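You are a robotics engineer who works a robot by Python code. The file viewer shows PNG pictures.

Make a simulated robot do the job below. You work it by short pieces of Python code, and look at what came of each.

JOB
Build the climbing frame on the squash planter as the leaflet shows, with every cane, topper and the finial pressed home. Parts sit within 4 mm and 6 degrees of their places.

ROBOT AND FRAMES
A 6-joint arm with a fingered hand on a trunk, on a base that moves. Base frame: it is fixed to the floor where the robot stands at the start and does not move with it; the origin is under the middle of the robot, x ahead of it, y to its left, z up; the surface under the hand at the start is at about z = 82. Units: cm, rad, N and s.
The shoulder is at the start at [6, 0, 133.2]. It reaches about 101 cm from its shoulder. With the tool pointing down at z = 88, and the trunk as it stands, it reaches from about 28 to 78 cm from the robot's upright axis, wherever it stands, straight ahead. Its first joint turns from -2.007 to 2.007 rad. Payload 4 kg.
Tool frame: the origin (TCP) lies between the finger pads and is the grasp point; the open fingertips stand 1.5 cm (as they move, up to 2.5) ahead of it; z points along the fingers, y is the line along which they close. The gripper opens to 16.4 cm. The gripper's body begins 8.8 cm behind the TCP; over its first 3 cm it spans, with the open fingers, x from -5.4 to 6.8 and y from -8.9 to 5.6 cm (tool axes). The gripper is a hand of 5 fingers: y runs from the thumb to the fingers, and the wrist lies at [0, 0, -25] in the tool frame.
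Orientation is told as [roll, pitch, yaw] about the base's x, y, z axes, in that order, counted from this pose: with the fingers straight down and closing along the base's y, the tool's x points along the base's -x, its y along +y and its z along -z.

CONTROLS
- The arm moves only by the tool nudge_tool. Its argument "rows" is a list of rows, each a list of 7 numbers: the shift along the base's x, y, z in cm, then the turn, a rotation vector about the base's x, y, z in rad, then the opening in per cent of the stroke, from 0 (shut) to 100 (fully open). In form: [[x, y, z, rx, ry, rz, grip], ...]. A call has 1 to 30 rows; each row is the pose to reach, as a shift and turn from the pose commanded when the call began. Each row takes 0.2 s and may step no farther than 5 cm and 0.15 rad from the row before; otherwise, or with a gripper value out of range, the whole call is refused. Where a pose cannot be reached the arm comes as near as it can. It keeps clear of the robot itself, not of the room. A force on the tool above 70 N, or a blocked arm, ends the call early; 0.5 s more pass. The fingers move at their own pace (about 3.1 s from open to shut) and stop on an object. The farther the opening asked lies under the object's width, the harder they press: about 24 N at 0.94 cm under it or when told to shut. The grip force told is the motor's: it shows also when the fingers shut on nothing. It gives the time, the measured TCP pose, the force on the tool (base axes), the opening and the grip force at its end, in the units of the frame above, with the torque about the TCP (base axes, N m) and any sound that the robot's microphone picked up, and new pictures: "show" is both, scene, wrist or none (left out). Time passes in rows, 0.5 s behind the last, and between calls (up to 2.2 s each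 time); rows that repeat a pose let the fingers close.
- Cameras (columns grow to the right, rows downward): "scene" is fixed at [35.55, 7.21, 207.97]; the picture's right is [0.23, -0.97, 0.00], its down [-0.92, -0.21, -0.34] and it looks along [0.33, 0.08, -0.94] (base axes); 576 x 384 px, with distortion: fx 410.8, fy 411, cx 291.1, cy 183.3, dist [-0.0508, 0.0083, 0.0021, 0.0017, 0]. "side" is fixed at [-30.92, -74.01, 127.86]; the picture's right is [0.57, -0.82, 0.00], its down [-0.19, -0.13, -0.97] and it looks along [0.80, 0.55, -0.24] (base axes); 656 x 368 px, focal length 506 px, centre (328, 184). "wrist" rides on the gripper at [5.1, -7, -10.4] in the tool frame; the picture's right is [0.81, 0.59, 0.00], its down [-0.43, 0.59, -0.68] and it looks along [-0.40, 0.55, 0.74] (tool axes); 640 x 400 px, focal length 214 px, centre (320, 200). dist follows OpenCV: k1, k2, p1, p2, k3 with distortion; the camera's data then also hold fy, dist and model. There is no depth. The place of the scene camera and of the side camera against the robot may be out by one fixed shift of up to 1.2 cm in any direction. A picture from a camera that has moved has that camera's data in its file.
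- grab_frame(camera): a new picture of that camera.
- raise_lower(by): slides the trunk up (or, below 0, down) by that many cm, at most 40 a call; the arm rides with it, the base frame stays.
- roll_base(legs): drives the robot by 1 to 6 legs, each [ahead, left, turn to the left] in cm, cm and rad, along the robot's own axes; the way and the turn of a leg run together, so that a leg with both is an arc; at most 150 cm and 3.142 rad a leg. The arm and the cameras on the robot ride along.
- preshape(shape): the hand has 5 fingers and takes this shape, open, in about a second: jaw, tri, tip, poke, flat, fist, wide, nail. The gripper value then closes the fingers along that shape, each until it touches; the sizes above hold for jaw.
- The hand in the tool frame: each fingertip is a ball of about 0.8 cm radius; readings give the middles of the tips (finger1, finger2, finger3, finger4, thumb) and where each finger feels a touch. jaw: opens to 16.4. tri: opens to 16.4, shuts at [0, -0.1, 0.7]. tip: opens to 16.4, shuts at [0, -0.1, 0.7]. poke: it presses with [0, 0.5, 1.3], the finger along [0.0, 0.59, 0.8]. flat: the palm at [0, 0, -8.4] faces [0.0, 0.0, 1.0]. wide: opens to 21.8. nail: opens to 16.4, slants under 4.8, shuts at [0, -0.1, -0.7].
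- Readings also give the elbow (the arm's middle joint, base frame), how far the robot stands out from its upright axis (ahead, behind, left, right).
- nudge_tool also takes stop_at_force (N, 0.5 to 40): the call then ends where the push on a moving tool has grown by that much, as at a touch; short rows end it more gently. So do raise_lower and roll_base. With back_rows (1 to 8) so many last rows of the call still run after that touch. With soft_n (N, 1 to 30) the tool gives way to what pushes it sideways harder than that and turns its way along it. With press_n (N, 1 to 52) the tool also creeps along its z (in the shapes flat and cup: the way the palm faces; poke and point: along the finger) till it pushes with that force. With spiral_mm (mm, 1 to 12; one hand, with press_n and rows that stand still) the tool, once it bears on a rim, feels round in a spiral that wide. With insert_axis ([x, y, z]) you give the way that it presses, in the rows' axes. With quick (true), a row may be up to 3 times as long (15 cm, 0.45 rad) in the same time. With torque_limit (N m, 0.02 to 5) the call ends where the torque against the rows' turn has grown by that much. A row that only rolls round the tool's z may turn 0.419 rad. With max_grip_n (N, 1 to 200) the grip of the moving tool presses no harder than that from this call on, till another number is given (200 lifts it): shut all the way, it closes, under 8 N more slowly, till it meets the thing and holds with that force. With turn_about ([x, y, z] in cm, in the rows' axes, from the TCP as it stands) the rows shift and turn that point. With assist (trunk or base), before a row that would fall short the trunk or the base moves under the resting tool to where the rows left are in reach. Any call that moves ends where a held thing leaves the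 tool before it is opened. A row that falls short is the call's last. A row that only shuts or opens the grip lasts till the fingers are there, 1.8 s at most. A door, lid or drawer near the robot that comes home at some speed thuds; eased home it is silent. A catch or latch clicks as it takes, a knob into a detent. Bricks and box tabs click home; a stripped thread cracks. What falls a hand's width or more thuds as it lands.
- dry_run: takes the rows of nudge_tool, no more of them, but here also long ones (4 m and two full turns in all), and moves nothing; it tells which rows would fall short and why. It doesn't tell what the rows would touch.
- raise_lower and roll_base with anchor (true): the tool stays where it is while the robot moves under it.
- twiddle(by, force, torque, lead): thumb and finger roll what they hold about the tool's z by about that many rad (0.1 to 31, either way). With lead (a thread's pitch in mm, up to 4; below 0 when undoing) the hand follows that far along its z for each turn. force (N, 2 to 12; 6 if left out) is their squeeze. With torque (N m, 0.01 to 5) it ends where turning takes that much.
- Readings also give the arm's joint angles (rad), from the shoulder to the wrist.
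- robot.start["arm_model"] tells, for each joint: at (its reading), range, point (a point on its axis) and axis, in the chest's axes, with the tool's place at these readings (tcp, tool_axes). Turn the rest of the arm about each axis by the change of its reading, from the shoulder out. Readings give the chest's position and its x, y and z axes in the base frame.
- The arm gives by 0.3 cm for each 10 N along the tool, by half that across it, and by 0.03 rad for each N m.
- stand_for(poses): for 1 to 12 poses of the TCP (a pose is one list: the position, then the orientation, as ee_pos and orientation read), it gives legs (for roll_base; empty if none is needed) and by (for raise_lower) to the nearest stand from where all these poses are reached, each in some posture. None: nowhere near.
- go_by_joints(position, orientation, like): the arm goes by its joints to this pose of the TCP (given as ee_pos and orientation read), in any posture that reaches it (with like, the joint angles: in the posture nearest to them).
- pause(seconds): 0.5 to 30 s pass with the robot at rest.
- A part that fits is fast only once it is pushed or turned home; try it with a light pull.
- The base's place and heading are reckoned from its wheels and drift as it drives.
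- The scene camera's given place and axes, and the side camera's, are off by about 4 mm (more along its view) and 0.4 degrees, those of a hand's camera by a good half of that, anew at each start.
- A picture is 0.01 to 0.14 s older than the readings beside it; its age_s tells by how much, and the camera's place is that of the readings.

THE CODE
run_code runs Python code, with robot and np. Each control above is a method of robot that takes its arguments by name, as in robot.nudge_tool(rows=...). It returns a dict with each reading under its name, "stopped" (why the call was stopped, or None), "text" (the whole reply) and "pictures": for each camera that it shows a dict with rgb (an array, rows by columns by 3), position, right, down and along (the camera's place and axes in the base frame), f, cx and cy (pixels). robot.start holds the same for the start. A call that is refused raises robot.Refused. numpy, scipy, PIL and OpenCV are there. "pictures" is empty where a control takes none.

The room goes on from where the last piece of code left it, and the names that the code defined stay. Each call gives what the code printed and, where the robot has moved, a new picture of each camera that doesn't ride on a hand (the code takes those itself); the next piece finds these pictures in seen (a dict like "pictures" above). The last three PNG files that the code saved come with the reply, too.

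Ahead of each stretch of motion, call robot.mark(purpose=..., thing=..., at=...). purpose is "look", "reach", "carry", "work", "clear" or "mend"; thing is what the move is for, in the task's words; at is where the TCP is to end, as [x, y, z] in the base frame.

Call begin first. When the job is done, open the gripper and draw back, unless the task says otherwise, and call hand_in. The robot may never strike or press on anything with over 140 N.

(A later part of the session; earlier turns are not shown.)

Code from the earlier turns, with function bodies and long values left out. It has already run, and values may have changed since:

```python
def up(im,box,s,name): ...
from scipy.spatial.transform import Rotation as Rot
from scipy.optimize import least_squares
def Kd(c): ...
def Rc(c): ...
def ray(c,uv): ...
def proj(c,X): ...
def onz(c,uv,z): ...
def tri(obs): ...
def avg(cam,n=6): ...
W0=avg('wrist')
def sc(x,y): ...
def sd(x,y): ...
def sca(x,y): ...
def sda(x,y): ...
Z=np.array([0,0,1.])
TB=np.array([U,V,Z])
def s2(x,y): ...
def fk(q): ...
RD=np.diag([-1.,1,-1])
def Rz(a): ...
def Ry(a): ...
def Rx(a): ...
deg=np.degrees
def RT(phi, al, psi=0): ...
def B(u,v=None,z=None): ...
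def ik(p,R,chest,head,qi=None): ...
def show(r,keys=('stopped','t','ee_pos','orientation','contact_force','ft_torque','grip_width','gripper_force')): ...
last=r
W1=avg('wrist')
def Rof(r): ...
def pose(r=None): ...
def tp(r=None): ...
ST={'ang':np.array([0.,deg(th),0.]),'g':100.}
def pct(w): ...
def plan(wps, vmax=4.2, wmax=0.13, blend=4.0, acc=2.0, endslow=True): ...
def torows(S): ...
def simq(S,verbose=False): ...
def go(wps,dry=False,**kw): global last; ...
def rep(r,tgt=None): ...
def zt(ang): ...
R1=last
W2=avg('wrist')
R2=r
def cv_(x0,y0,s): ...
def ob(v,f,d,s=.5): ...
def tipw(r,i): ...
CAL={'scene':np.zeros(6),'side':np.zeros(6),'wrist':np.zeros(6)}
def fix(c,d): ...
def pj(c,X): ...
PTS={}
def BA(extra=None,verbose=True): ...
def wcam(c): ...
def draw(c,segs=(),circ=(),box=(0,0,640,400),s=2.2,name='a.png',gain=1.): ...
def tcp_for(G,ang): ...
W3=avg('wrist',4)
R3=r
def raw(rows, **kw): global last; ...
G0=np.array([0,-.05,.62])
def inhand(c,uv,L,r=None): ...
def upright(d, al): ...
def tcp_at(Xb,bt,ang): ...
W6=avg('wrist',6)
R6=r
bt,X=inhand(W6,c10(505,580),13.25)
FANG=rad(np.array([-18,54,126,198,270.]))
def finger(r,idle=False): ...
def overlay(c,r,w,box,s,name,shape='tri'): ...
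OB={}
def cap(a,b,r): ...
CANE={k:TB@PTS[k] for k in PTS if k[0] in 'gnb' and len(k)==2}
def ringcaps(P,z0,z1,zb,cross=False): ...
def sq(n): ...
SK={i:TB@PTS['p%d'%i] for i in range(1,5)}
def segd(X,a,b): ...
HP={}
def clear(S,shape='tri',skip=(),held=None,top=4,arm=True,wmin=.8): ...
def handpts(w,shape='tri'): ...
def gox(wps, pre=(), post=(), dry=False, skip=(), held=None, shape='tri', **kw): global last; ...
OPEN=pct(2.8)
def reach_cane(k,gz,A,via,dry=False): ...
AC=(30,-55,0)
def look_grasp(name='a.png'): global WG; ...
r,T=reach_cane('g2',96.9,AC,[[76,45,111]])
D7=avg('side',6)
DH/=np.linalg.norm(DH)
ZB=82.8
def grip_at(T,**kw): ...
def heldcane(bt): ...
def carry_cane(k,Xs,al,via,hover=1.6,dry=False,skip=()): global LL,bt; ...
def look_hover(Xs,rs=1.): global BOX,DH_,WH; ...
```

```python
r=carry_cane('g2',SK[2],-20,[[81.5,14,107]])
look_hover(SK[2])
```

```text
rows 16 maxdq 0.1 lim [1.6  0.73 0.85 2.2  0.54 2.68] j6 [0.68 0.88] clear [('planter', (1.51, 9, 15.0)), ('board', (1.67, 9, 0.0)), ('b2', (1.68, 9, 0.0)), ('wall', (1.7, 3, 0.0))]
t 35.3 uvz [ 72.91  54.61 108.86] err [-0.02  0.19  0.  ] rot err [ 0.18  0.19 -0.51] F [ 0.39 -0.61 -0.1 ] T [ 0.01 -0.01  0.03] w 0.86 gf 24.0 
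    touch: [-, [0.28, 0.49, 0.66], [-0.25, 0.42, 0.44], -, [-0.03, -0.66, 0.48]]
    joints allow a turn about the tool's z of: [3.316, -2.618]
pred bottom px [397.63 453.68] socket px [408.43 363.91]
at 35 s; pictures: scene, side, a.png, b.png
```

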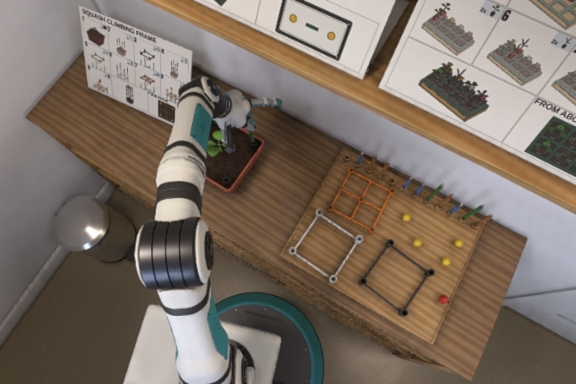

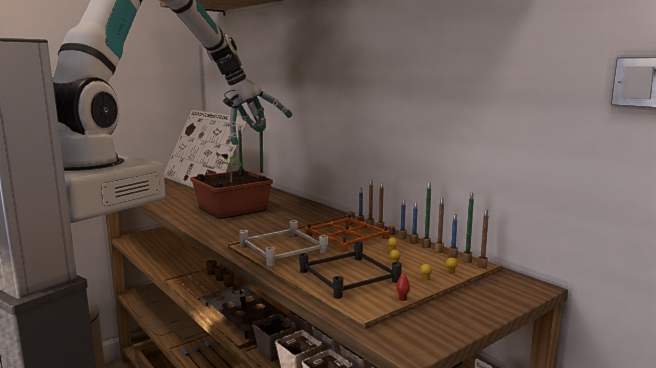

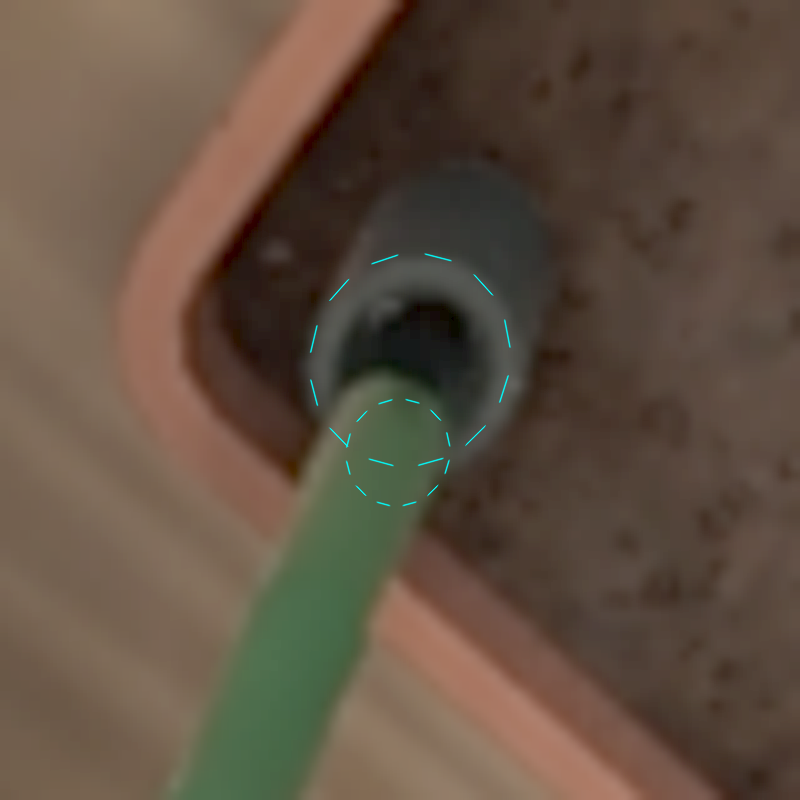

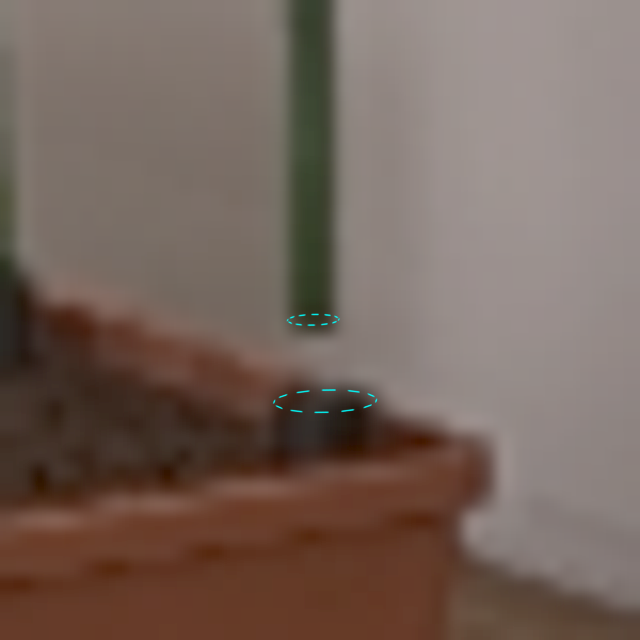

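```python
def measure(Xs,ws,wb,ds=None):
    global bt
    cw=cv_(BOX[0],BOX[1],10);Wc=wcam(WH);Dc=fix(DH_,CAL['side'])
    Xs_=onz(Wc,cw(*ws),Xs[2]);p,R=pose();g=p+R@G0
    def f(X):
        res=[(pj(Wc,X)-cw(*wb))/.8,[(np.linalg.norm(X-g)-LL)/.15]]
        if ds is not None: res.append((pj(Dc,X)-pj(Dc,Xs_)-np.array(ds)/16)/np.array([.2,.35]))
        return np.concatenate(res)
    s=least_squares(f,p+R@bt);X=s.x;bt=R.T@(X-p)
    print('socket',TB@Xs_,'foot-socket',TB@(X-Xs_),'L',np.linalg.norm(X-g).round(2),'res',s.fun,'upright',np.array(upright(bt-G0,ST['ang'][1])))
    return TB@Xs_
def insert_cane(Xs_,thing,depth=2.6,f=12,lead=(0,0,0)):
    A=upright(bt-G0,ST['ang'][1]);Xs_=Xs_+lead
    T1=tcp_at(Xs_+[0,0,.5],bt,A);T2=tcp_at(Xs_+[0,0,-depth],bt,A)
    robot.mark(purpose='work',thing=thing,at=list(B(T2+[0,0,depth-1.6])))
    r=go([(T1,A,0,.5),(T2,A,0,.5)],blend=.3,stop_at_force=f);ST['ang']=np.array(A)
    print('foot-socket',TB@(pose()[0]+pose()[1]@bt)-Xs_)
    return r
def pull(F=5):
    fz=last['contact_force'][2];d=(fz+F)*.055
    return raw([[0,0,d*.55,0],[0,0,d,0]])
Xs=measure(SK[2],(414,373),(381,422),(-13,-68))
r=insert_cane(Xs,'green cane')
if 'snap' in r['text']: pull()
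```

```text
socket [73.19 54.39 92.59] foot-socket [-0.28 -0.15  1.54] L 14.17 res [ 0.94 -0.44  0.46  0.84 -1.  ] upright [ 25.28 -20.    -4.97]
t 38.1 uvz [ 73.03  54.36 105.58] err [ 0.06 -0.16  0.85] rot err [ 0.46 -1.25 -2.15] F [-1.58  1.09  3.6 ] T [ 0.02 -0.02 -0.01] w 0.84 gf 23.7 STOP:stopped in row 10: the force on the tool changed by as much as was asked; the commanded pose now lies on the row's line, as far along as the tool got
    touch: [-, [0.26, 0.34, 0.71], [-0.29, 0.32, 0.49], -, [0.0, -0.59, 0.45]]
    joints allow a turn about the tool's z of: [3.142, -2.793]
    heard: snap
    stopped in row 10: the force on the tool changed by as much as was asked; the commanded pose now lies on the row's line, as far along as the tool got
foot-socket [ 0.17 -0.24 -1.74]
t 38.7 uvz [ 72.91  54.51 105.69]  rot err [-0.4  -0.06  0.37] F [-1.79  2.49 -3.5 ] T [ 0.05  0.04 -0.05] w 0.85 gf 23.9 
    touch: [-, [0.38, 0.4, 0.76], [-0.24, 0.57, 0.55], -, [0.02, -0.65, 0.46]]
    joints allow a turn about the tool's z of: [3.142, -2.793]
at 39 s; pictures: scene, side
```

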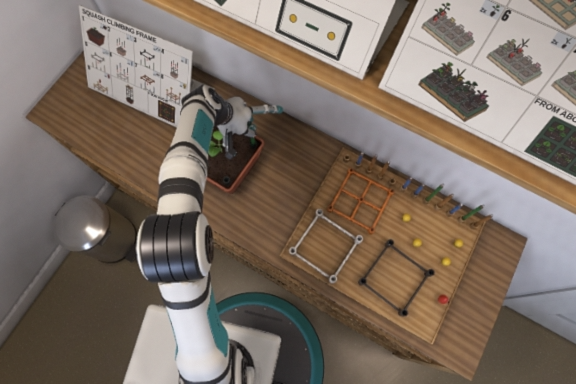

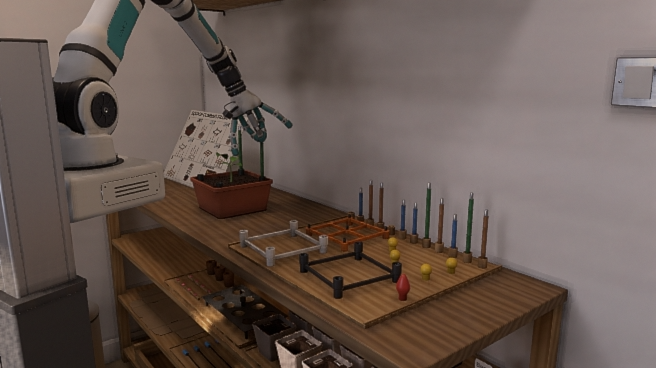

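```python
def torows(S):
    p0,Rm=pose();Rn=RT(*ST['ang'])
    F=np.array(last['contact_force']);off=-F*.045 if np.linalg.norm(F)>2.5 else np.zeros(3)
    err=Rot.from_matrix(Rn@Rm.T).as_rotvec()
    rows=[]
    for i,s in enumerate(S):
        w=min(1,(i+1)/min(len(S),4))
        Rt=RT(*s[3:6])@Rn.T@Rot.from_rotvec(err*w).as_matrix()
        rows.append([float(x) for x in np.r_[B(s[:3])-p0-off*w,Rot.from_matrix(Rt).as_rotvec(),s[6]]])
    return rows
def placed(k,xy,z0,z1): OB[k]=[cap([*xy[:2],z0],[*xy[:2],z1-.4],.5)]
placed('g2',SK[2],91,107.3)
AC=(30,-47,0)
S,T=reach_cane('g3',96.3,AC,[[76,30,110]],dry=True)
r,T=reach_cane('g3',96.3,AC,[[76,30,110]])
look_grasp()
```

```text
rows 20 maxdq 0.09 lim [1.39 0.7  0.82 2.23 0.56 2.36] j6 [0.55 0.85] clear [('g3', (0.46, 3, 16.3)), ('g2', (0.58, 3, 0.0)), ('wall', (1.36, 3, 18.0)), ('n3', (1.78, 5, 18.0))]
rows 20 maxdq 0.09 lim [1.39 0.7  0.82 2.23 0.56 2.36] j6 [0.55 0.85] clear [('g3', (0.46, 3, 16.3)), ('g2', (0.58, 3, 0.0)), ('wall', (1.36, 3, 18.0)), ('n3', (1.78, 5, 18.0))]
t 45.8 uvz [86.25 -0.77 97.11] err [-0.03  0.08  0.2 ] rot err [ 0.26 -0.32  0.1 ] F [ 0.08  0.44 -0.7 ] T [-0.02 -0.03  0.03] w 2.82 gf 0.2 
    joints allow a turn about the tool's z of: [3.665, -2.269]
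at 46 s; pictures: scene, side, a.png
```

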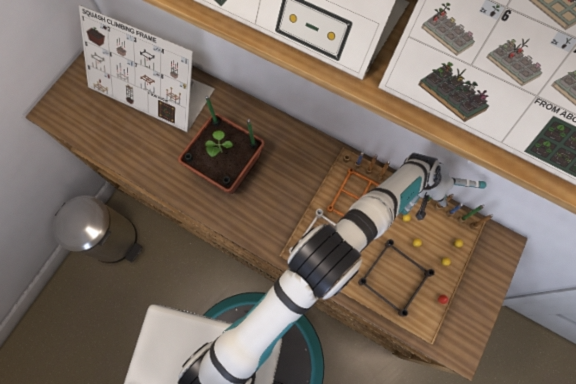

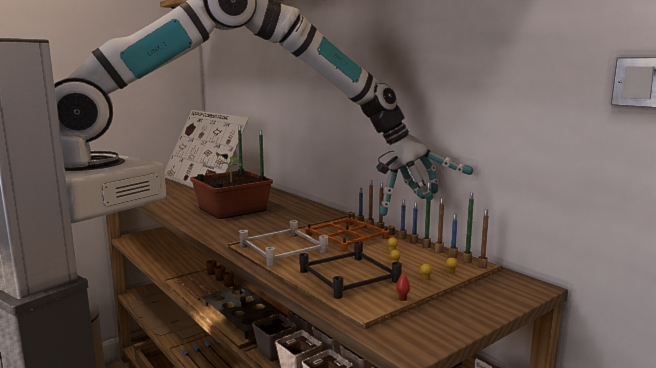

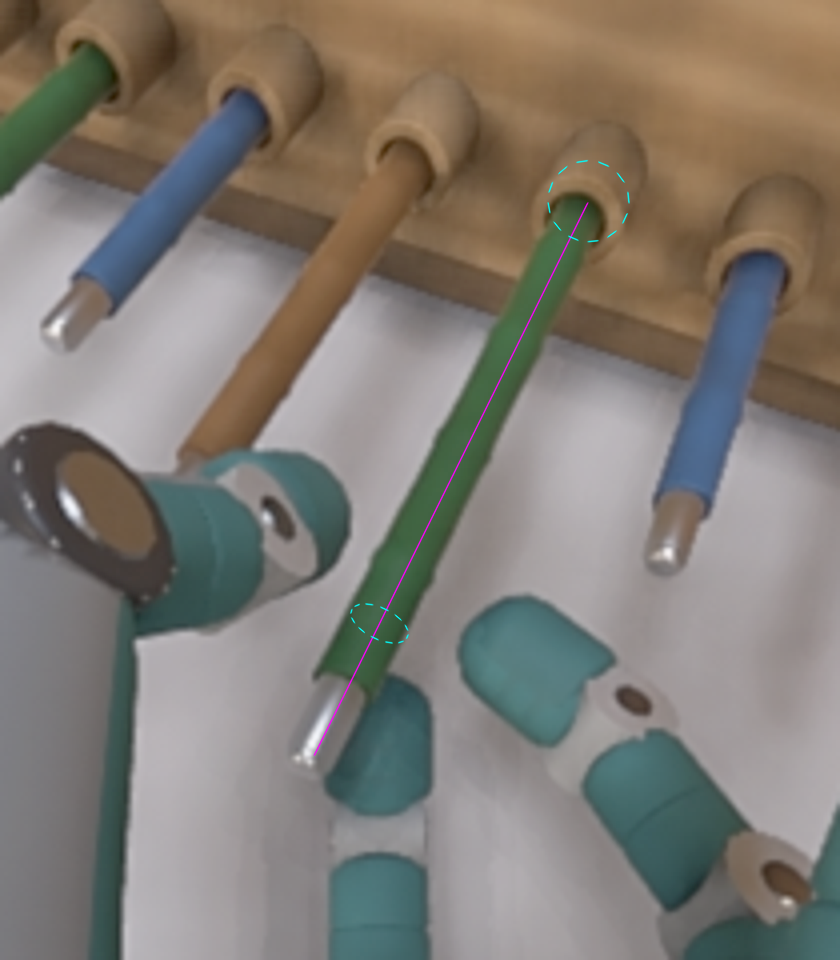

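```python
DH=np.array([5.6,-.35,12.0]);DH/=np.linalg.norm(DH)
r=grip_at(T+[0,0,.15])
via=[[80,2,106],[56,52,111.5]]
S=carry_cane('g3',SK[4],-20,via,dry=True)
if min(c[1][0] for c in clear(S,skip=['g3'],held=heldcane(bt)))>.9 and r['gripper_force']>15:
    r=carry_cane('g3',SK[4],-20,via);look_hover(SK[4])
```

```text
t 47.4 uvz [86.32 -0.87 96.84]  rot err [ 0.34 -0.22  0.07] F [0.33 0.31 0.  ] T [0.06 0.01 0.  ] w 0.7 gf 24.0 
    mean force: [-0.23, 0.14, 0.02]
    touch: [-, [0.41, 0.54, 0.68], [-0.27, 0.35, 0.46], -, [0.02, -0.53, 0.57]]
    joints allow a turn about the tool's z of: [3.665, -2.269]
rows 24 maxdq 0.13 lim [1.29 0.38 0.41 2.27 0.4  2.34] j6 [0.54 1.01] clear [('planter', (1.49, 9, 23.0)), ('n3', (1.64, 9, 0.0)), ('board', (1.65, 9, 0.0)), ('wall', (1.72, 4, 0.0))]
rows 24 maxdq 0.13 lim [1.29 0.38 0.41 2.27 0.4  2.34] j6 [0.54 1.01] clear [('planter', (1.49, 9, 23.0)), ('n3', (1.64, 9, 0.0)), ('board', (1.65, 9, 0.0)), ('wall', (1.72, 4, 0.0))]
t 53.4 uvz [ 59.11  69.41 108.4 ] err [-0.03 -0.02  0.15] rot err [-0.22  0.07 -0.42] F [ 0.19  0.06 -0.8 ] T [-0.03 -0.01 -0.01] w 0.69 gf 23.8 
    touch: [-, [0.27, 0.46, 0.72], [-0.31, 0.41, 0.64], -, [0.05, -0.51, 0.59]]
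    joints allow a turn about the tool's z of: [2.793, -2.967]
pred bottom px [387.04 446.4 ] socket px [428.44 360.76]
at 53 s; pictures: scene, side, a.png, b.png
```

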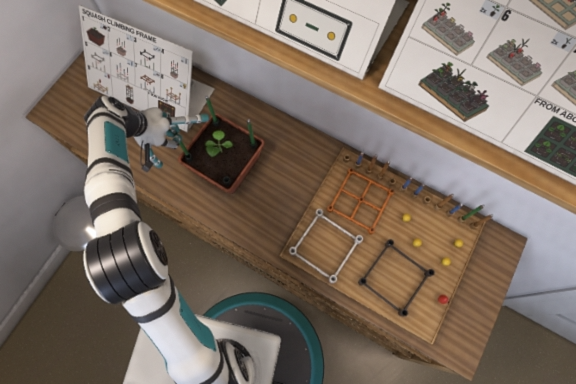

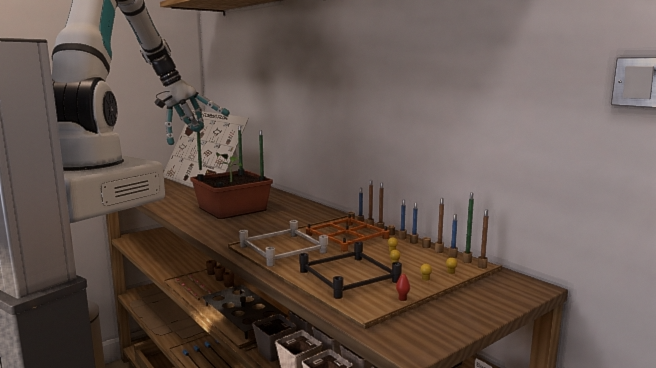

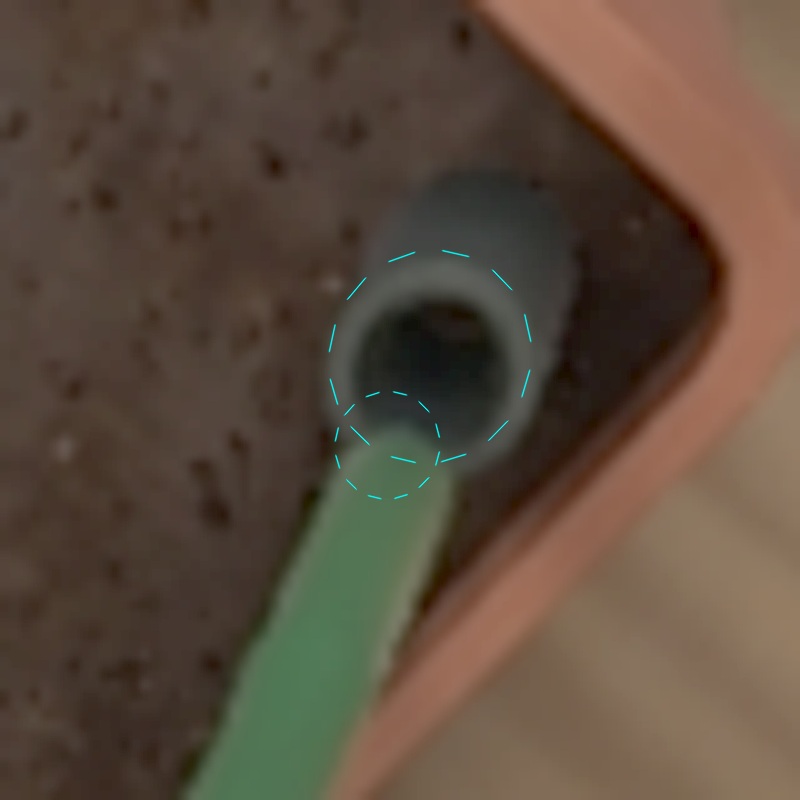

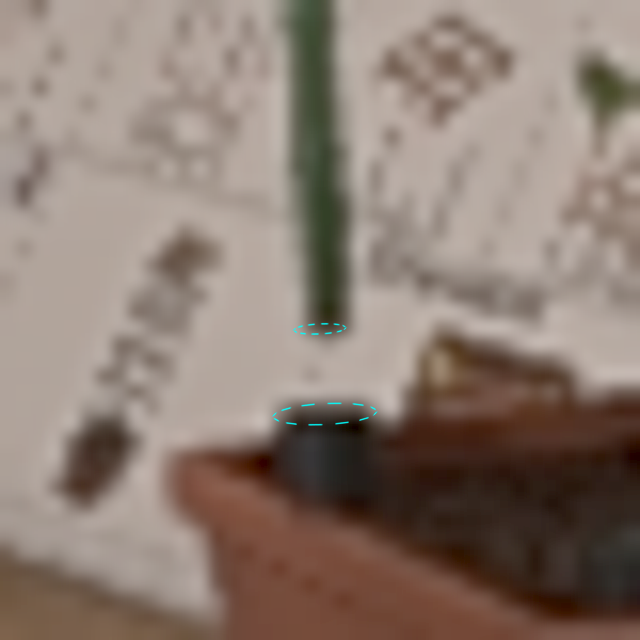

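```python
Xs=measure(SK[4],(431,373),(393,478),(2,-82))
r=insert_cane(Xs,'green cane')
if 'snap' in r['text']: pull(6)
```

```text
socket [59.45 69.39 92.59] foot-socket [0.16 0.06 1.66] L 13.59 res [-0.32  0.12  0.58 -0.28 -0.22] upright [ 24.38 -20.    -0.42]
t 56.1 uvz [ 59.19  69.4  104.93] err [-0.03 -0.12  0.79] rot err [-0.71  1.2   2.86] F [-2.53 -0.97  4.4 ] T [-0.01  0.02 -0.01] w 0.72 gf 23.8 STOP:stopped in row 10: the force on the tool changed by as much as was asked; the commanded pose now lies on the row's line, as far along as the tool got
    touch: [-, [0.39, 0.5, 0.76], [-0.25, 0.52, 0.62], -, [0.05, -0.57, 0.53]]
    joints allow a turn about the tool's z of: [2.967, -2.967]
    heard: snap
    stopped in row 10: the force on the tool changed by as much as was asked; the commanded pose now lies on the row's line, as far along as the tool got
foot-socket [ 0.   -0.13 -1.81]
t 57.7 uvz [ 59.24  69.54 105.31]  rot err [ 0.02 -0.2   0.04] F [ 0.1   0.03 -0.6 ] T [0.01 0.01 0.  ] w 0.71 gf 24.3 
    touch: [-, [0.32, 0.44, 0.69], [-0.32, 0.51, 0.55], -, [0.03, -0.41, 0.61]]
    joints allow a turn about the tool's z of: [2.967, -2.967]
    heard: pop
at 58 s; pictures: scene, side
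```

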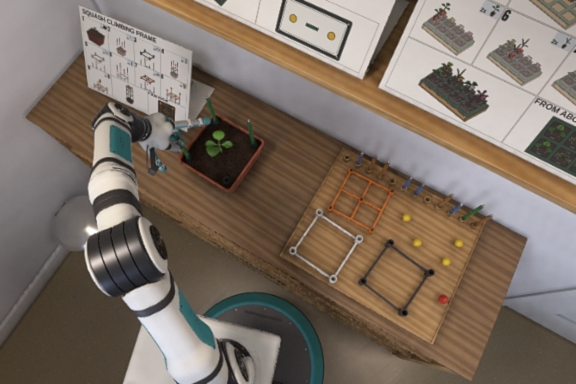

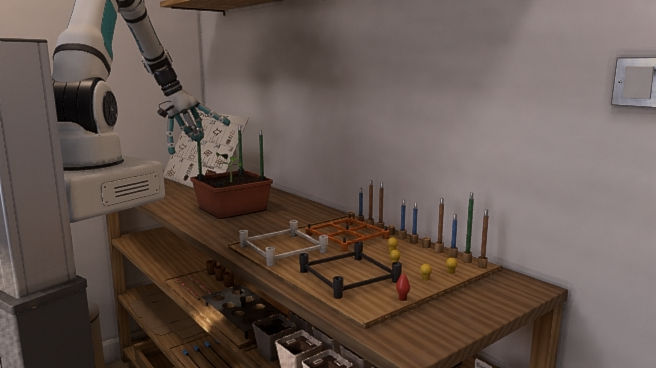

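```python
robot.mark(purpose='mend',thing='green cane',at=list(B(tp()-[0,0,.4])))
r=raw([[0,0,.7,0],[0,0,1.4,0],[0,0,1.7,0]])
r=raw([[0,0,-.5*i,0] for i in range(1,7)],stop_at_force=14)
print('foot-socket',TB@(pose()[0]+pose()[1]@bt)-Xs)
```

```text
t 59.4 uvz [ 59.29  69.39 107.17]  rot err [ 0.02 -0.2   0.04] F [-0.01  0.73 -0.2 ] T [-0.02  0.    0.03] w 0.71 gf 24.0 
    touch: [-, [0.28, 0.49, 0.7], [-0.29, 0.45, 0.59], -, [0.03, -0.49, 0.56]]
    joints allow a turn about the tool's z of: [2.967, -2.967]
t 61.4 uvz [ 59.26  69.39 105.  ]  rot err [-0.06 -0.14 -0.01] F [-1.69 -1.66  4.5 ] T [ 0.01  0.   -0.03] w 0.73 gf 24.1 STOP:stopped in row 6: the force on the tool changed by as much as was asked; the commanded pose now lies on the row's line, as far along as the tool got
    touch: [-, [0.4, 0.49, 0.7], [-0.28, 0.53, 0.45], -, [0.01, -0.59, 0.58]]
    joints allow a turn about the tool's z of: [2.967, -2.967]
    heard: snap
    stopped in row 6: the force on the tool changed by as much as was asked; the commanded pose now lies on the row's line, as far along as the tool got
foot-socket [ 0.07 -0.14 -1.74]
at 61 s; pictures: scene, side
```

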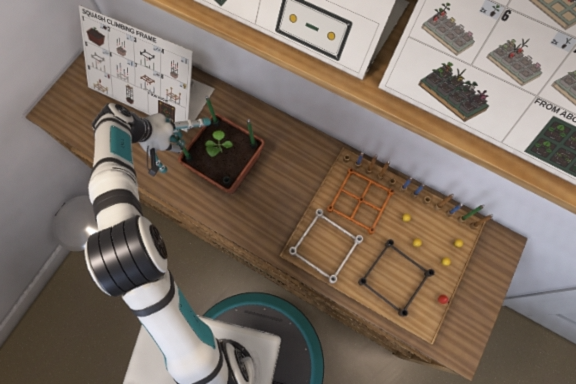

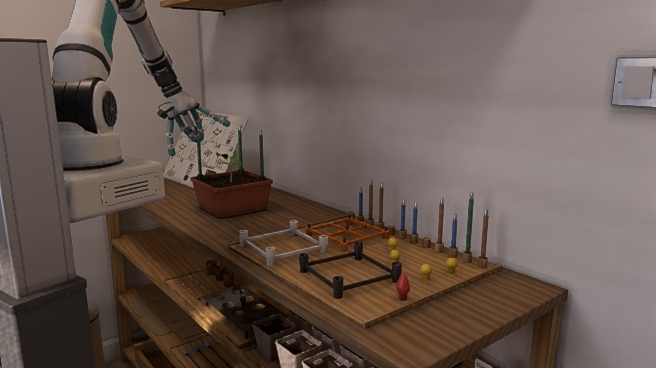

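```python
def pull(F=2.8):
    fz=last['contact_force'][2];d=(fz+F)*.043
    return raw([[0,0,d*.55,0],[0,0,d,0]])
robot.mark(purpose='work',thing='green cane',at=list(B(tp())))
r=pull()
```

```text
t 61.9 uvz [ 59.26  69.39 105.05]  rot err [-0.06 -0.14 -0.01] F [-2.12 -0.95 -3.2 ] T [ 0.03  0.02 -0.02] w 0.73 gf 24.2 
    touch: [-, [0.25, 0.45, 0.69], [-0.25, 0.48, 0.52], -, [-0.04, -0.59, 0.53]]
    joints allow a turn about the tool's z of: [2.967, -2.967]
at 62 s; pictures: scene, side
```

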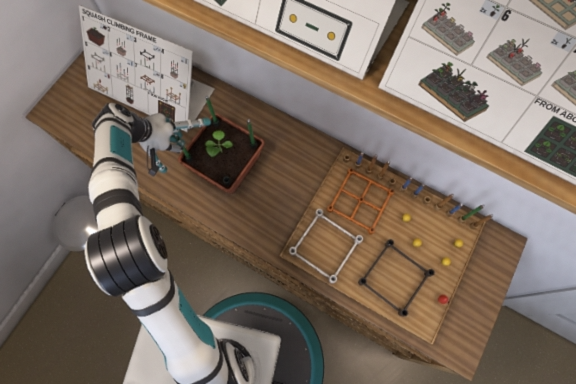

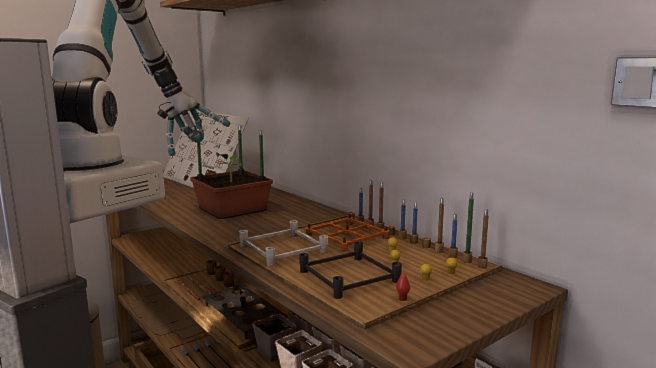

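```python
SK[4][:2]=Xs[:2]
placed('g3',SK[4],91,107.3)
via=[[60,48,111]]
S,T=reach_cane('g4',96.3,AC,via,dry=True)
if min(c[1][0] for c in clear(S))>.25:
    r,T=reach_cane('g4',96.3,AC,via);look_grasp()
```

```text
rows 28 maxdq 0.13 lim [1.21 0.52 0.52 2.15 0.38 2.03] j6 [0.53 1.03] clear [('g3', (0.34, 3, 0.3)), ('g4', (0.45, 3, 24.3)), ('wall', (1.48, 3, 26.0)), ('n4', (1.75, 5, 26.0))]
rows 28 maxdq 0.13 lim [1.21 0.52 0.52 2.15 0.38 2.03] j6 [0.53 1.03] clear [('g3', (0.34, 3, 0.3)), ('g4', (0.45, 3, 24.3)), ('wall', (1.48, 3, 26.0)), ('n4', (1.75, 5, 26.0))]
t 69.7 uvz [ 86.06 -13.15  96.97] err [-0.1   0.06  0.06] rot err [0.49 0.24 0.1 ] F [ 0.64  0.3  -0.2 ] T [-0.02  0.04  0.  ] w 2.78 gf 0.0 
    joints allow a turn about the tool's z of: [3.84, -1.92]
at 70 s; pictures: scene, side, a.png
```

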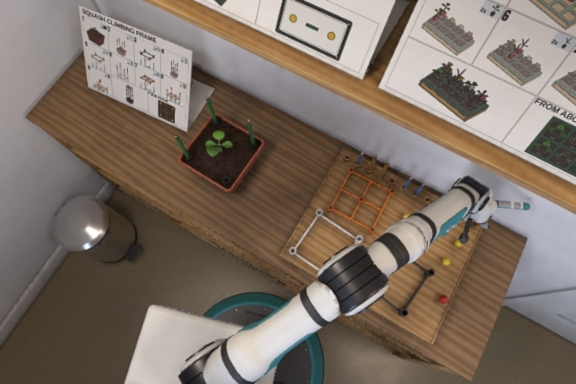

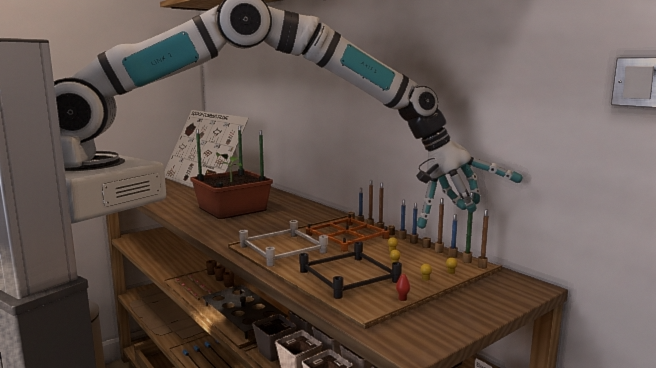

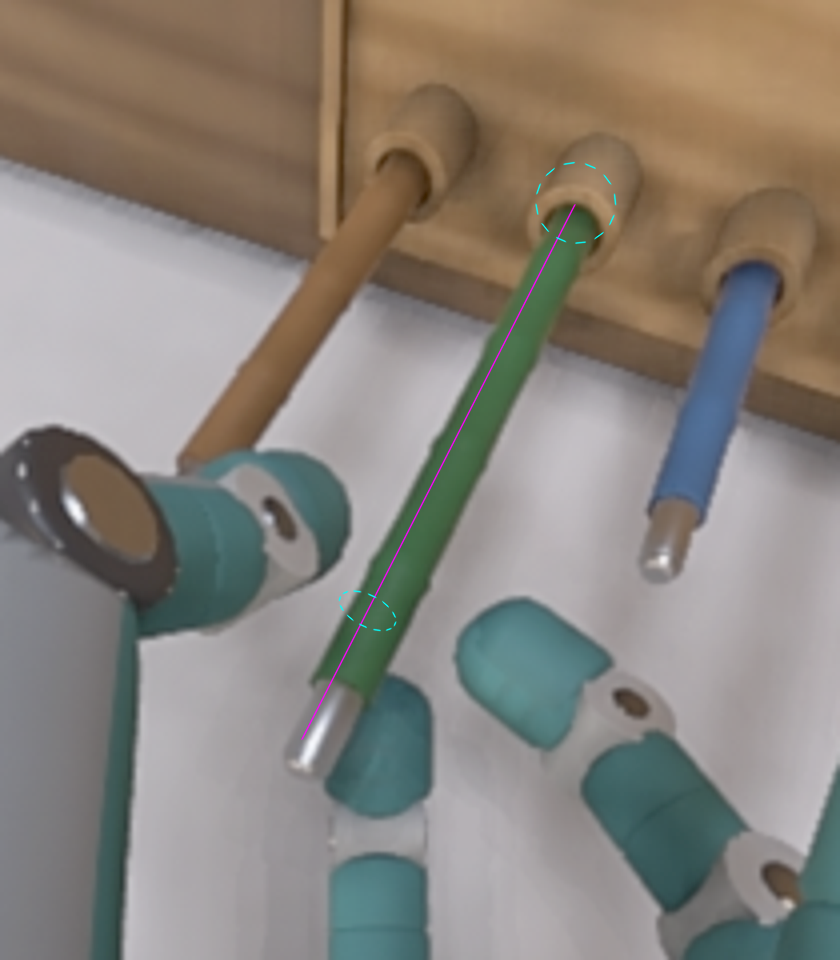

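```python
ms=[]
for c,r_ in [(W1,R1),(W2,R2),(W3,R3),(W6,R6),(W0,robot.start),(WG,last)]:
    p,R=pose(r_);ms.append(np.r_[R.T@(c['position']-p),Rot.from_matrix(R.T@Rc(c).T).as_rotvec()]);print(ms[-1][:3],deg(ms[-1][3:]))
m=np.median(ms,0);MP=m[:3];MR=Rot.from_rotvec(m[3:]).as_matrix()
def campose(c):
    R=Rc(c).T@MR.T;return c['position']-R@MP,R
print(TB@campose(WG)[0],tp())
print(robot.grab_frame(camera='wrist')['text'])
```

```text
[  5.01  -7.08 -10.39] [-41.21 -13.4   34.36]
[  5.15  -6.99 -10.3 ] [-41.14 -13.58  34.32]
[  5.12  -7.18 -10.35] [-41.18 -13.38  34.32]
[  4.92  -7.14 -10.33] [-41.24 -13.34  34.33]
[  5.17  -6.95 -10.31] [-41.26 -13.39  34.23]
[  5.1   -6.87 -10.43] [-41.36 -13.39  34.18]
[ 86.18 -12.98  97.07] [ 86.06 -13.15  96.97]
taken
at 70 s; pictures: none, as the robot has not moved
```

```python
m=np.mean(ms,0);MP=m[:3];MR=Rot.from_rotvec(m[3:]).as_matrix()
def sync(c):
    global last
    p1,R1_=campose(c);p2,R2_=pose()
    p=(p1+p2)/2;R=Rot.from_matrix([R1_,R2_]).mean().as_matrix()
    last=dict(last);last['ee_pos']=p;last['orientation']=Rot.from_matrix(R@RD).as_euler('xyz')
    c=dict(c);c['position']=p+R@MP;c['right'],c['down'],c['along']=(R@MR).T
    return c
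_avg=avg
def avg(cam,n=6):
    c=_avg(cam,n)
    return sync(c) if cam=='wrist' else c
WG=avg('wrist',1)
r=grip_at(T+[.1,.05,0])
via=[[80,-10,106],[58,44,111.5]]
S=carry_cane('g4',SK[3],-15,via,dry=True)
if min(c[1][0] for c in clear(S,skip=['g4'],held=heldcane(bt)))>.9 and r['gripper_force']>15:
    r=carry_cane('g4',SK[3],-15,via);look_hover(SK[3])
```

```text
t 71.7 uvz [ 86.3  -13.14  96.86]  rot err [0.49 0.24 0.1 ] F [ 0.57  1.22 -0.2 ] T [0.05 0.   0.02] w 0.72 gf 24.5 
    mean force: [-0.07, 0.09, 0.07]
    touch: [-, [0.42, 0.48, 0.7], [-0.32, 0.39, 0.49], -, [-0.01, -0.48, 0.58]]
    joints allow a turn about the tool's z of: [3.84, -1.92]
rows 23 maxdq 0.15 lim [1.21 0.29 0.33 2.3  0.62 2.02] j6 [0.49 0.8 ] clear [('planter', (1.5, 9, 22.0)), ('board', (1.67, 9, 0.0)), ('wall', (1.74, 4, 0.0)), ('n4', (1.84, 9, 0.0))]
rows 23 maxdq 0.15 lim [1.21 0.29 0.33 2.3  0.62 2.02] j6 [0.49 0.8 ] clear [('planter', (1.5, 9, 22.0)), ('board', (1.67, 9, 0.0)), ('wall', (1.74, 4, 0.0)), ('n4', (1.84, 9, 0.0))]
t 77.3 uvz [ 58.57  54.89 108.3 ] err [-0.03 -0.21  0.03] rot err [-0.33 -0.09 -0.09] F [-0.57 -0.17 -1.  ] T [0.02 0.01 0.  ] w 0.72 gf 24.1 
    touch: [-, [0.33, 0.51, 0.71], [-0.19, 0.37, 0.47], -, [0.06, -0.54, 0.6]]
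    joints allow a turn about the tool's z of: [2.967, -2.793]
pred bottom px [376.74 440.16] socket px [429.77 373.84]
at 77 s; pictures: scene, side, a.png, b.png
```

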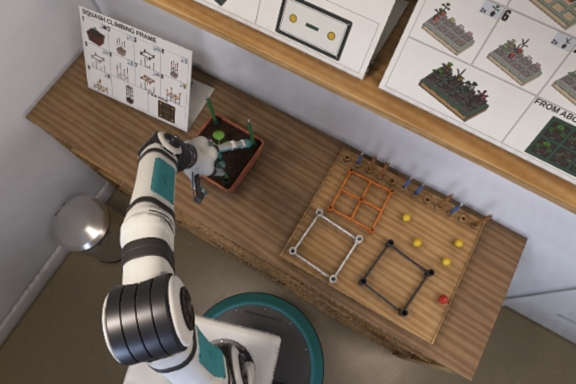

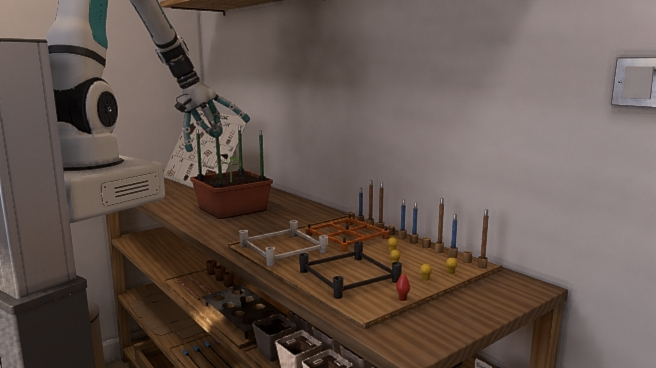

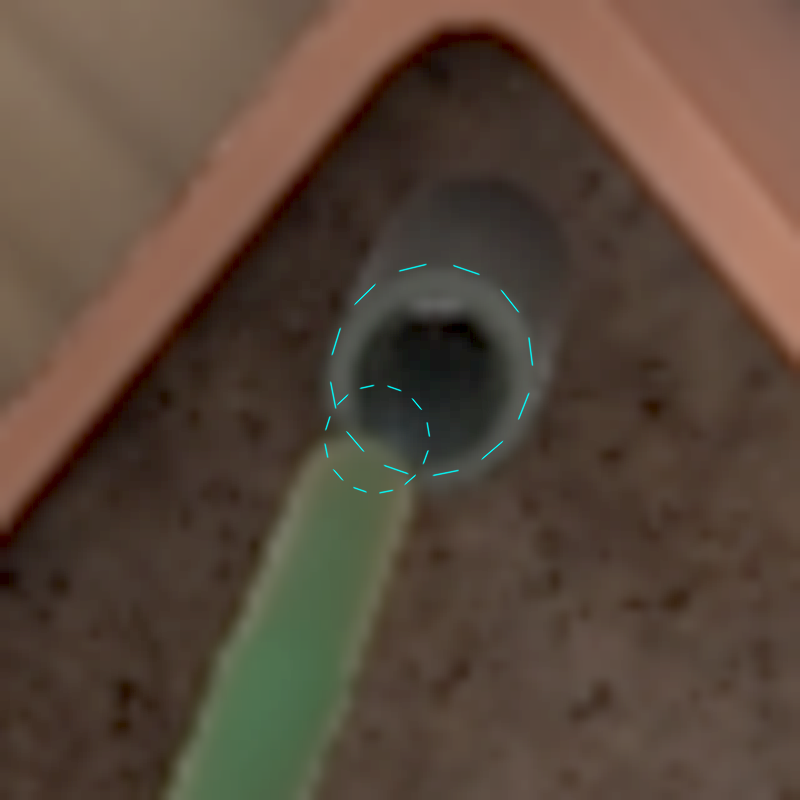

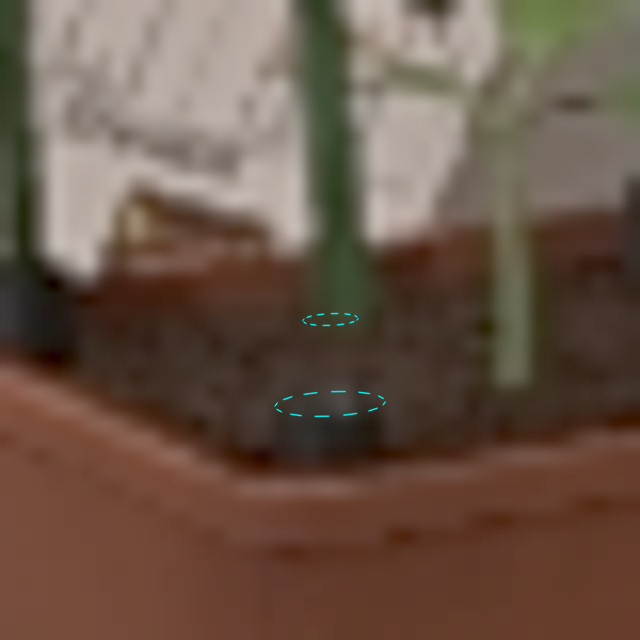

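```python
Xs=measure(SK[3],(432,383),(354,484),(15,-88))
r=insert_cane(Xs,'green cane')
if 'snap' in r['text']: pull()
```

```text
socket [58.88 55.07 92.59] foot-socket [ 0.31 -0.21  1.69] L 13.5 res [ 0.44 -0.19 -0.16  0.36 -0.19] upright [ 23.58 -15.    -1.11]
t 80.0 uvz [ 58.63  55.18 104.85] err [-0.03  0.    0.79] rot err [0.1  1.63 2.27] F [-3.37 -2.69  3.6 ] T [-0.02  0.03 -0.04] w 0.65 gf 23.8 STOP:stopped in row 10: the force on the tool changed by as much as was asked; the commanded pose now lies on the row's line, as far along as the tool got
    touch: [-, [0.44, 0.44, 0.72], [-0.24, 0.46, 0.52], -, [-0.05, -0.66, 0.6]]
    joints allow a turn about the tool's z of: [3.142, -2.793]
    heard: snap
    stopped in row 10: the force on the tool changed by as much as was asked; the commanded pose now lies on the row's line, as far along as the tool got
foot-socket [-0.    0.06 -1.81]
t 80.5 uvz [ 58.61  55.18 104.88]  rot err [ 0.1  -0.09 -0.03] F [-1.53 -3.59 -0.5 ] T [-0.05  0.04 -0.04] w 0.65 gf 24.0 
    touch: [-, [0.4, 0.36, 0.72], [-0.25, 0.43, 0.49], -, [0.03, -0.57, 0.61]]
    joints allow a turn about the tool's z of: [3.142, -2.793]
at 81 s; pictures: scene, side
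```

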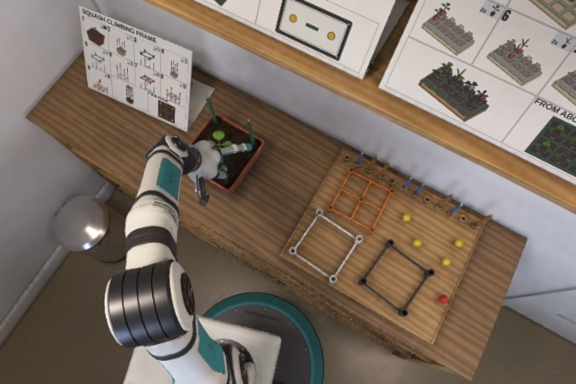

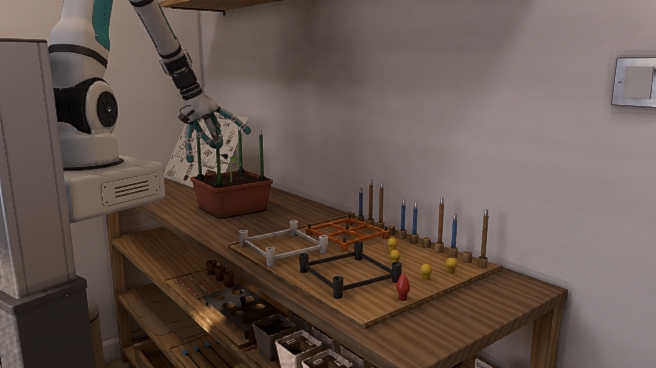

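```python
r=raw([[0,0,.13,0]])
SK[3][:2]=Xs[:2];SK[1][:2]=[73.83,68.68];SK[2][:2]=[73.19,54.39]
placed('g4',SK[3],91,107.3)
UN=np.array([[1,1],[1,-1],[-1,-1],[-1,1]])/2.
def fitsq(P,side=14.38):
    P=np.array(P)[:,:2];c=P.mean(0);Q=P-c
    a=np.arctan2((UN[:,0]*Q[:,1]-UN[:,1]*Q[:,0]).sum(),(UN*Q).sum())
    return c,deg(a),c+side*UN@Rz(a)[:2,:2].T
PC,PA,PSQ=fitsq([SK[i] for i in (1,2,3,4)]);print(PC,PA,PSQ)
KC,KA,KSQ=fitsq(sq('k'));print(KC,KA,KSQ)
AR=(0,-15,45+KA+15)
T=np.r_[KSQ[3],85.65];p=tp()
wps=[(p-4.5*zt(ST['ang'])+[0,0,.5],None,OPEN,2.5),([54,40,108],(18,-15,12),pct(4)),(T+[0,1,8],AR,pct(4)),(T,AR,pct(4),1.8)]
S=gox(wps,pre=[OPEN],dry=True,blend=3)
```

```text
t 81.0 uvz [ 58.62  55.19 104.9 ]  rot err [ 0.01 -0.04 -0.13] F [-0.68 -2.61 -2.8 ] T [-0.05  0.03 -0.02] w 0.64 gf 23.7 
    touch: [-, [0.36, 0.24, 0.69], [-0.21, 0.33, 0.54], -, [0.02, -0.58, 0.63]]
    joints allow a turn about the tool's z of: [3.142, -2.793]
[66.34 61.88] -2.5887149076378173 [[73.85 68.74]
 [73.2  54.37]
 [58.83 55.02]
 [59.48 69.39]]
[59.56 -2.61] -8.43191743515725 [[ 67.73   3.45]
 [ 65.62 -10.78]
 [ 51.4   -8.67]
 [ 53.5    5.56]]
rows 20 maxdq 0.25 lim [1.17 0.24 0.15 2.3  0.63 0.3 ] j6 [0.41 0.78] clear [('g4', (0.34, 3, 0.3)), ('k', (0.73, 5, 17.0)), ('w', (0.98, 4, 18.0)), ('board', (1.65, 2, 18.0))]
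at 81 s; pictures: scene, side
```

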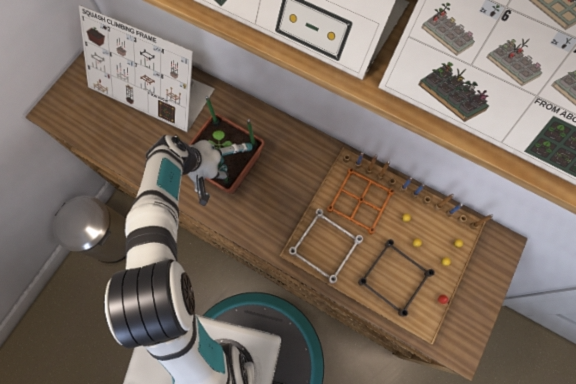

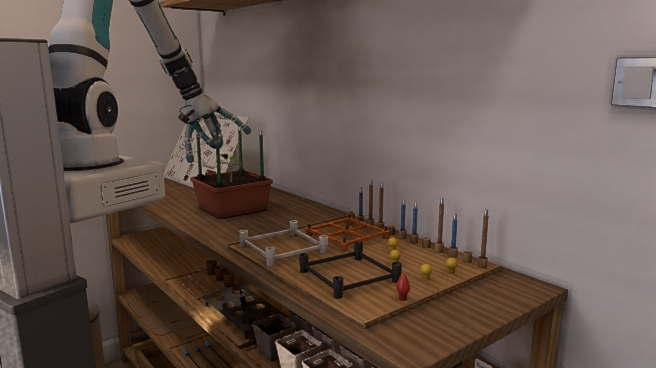

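```python
robot.mark(purpose='reach',thing='black ring',at=list(B(T)))
r=gox(wps,pre=[OPEN],blend=3)
WG=avg('wrist',4);D8=avg('side',6);S8=avg('scene',6)
draw(wcam(WG),circ=[(B(*q,86.56),1.) for q in KSQ]+[(B(*q[:2],86.56),1.) for q in sq('w')],name='a.png',gain=1.3)
draw(fix(D8,CAL['side']),segs=[(B(*q,92.6),B(*q,107.3)) for q in PSQ],box=(180,115,290,205),s=10,name='c.png',gain=1.5)
```

```text
rows 20 maxdq 0.25 lim [1.17 0.24 0.15 2.3  0.63 0.3 ] j6 [0.41 0.78] clear [('g4', (0.34, 3, 0.3)), ('k', (0.73, 5, 17.0)), ('w', (0.98, 4, 18.0)), ('board', (1.65, 2, 18.0))]
t 87.6 uvz [53.5   5.51 85.81] err [-0.   -0.04  0.16] rot err [ 0.47 -0.13 -0.04] F [-1.35  0.32  0.6 ] T [-0.04 -0.01  0.06] w 3.95 gf 0.1 
    joints allow a turn about the tool's z of: [5.76, -0.175]
at 88 s; pictures: scene, side, a.png, c.png
```

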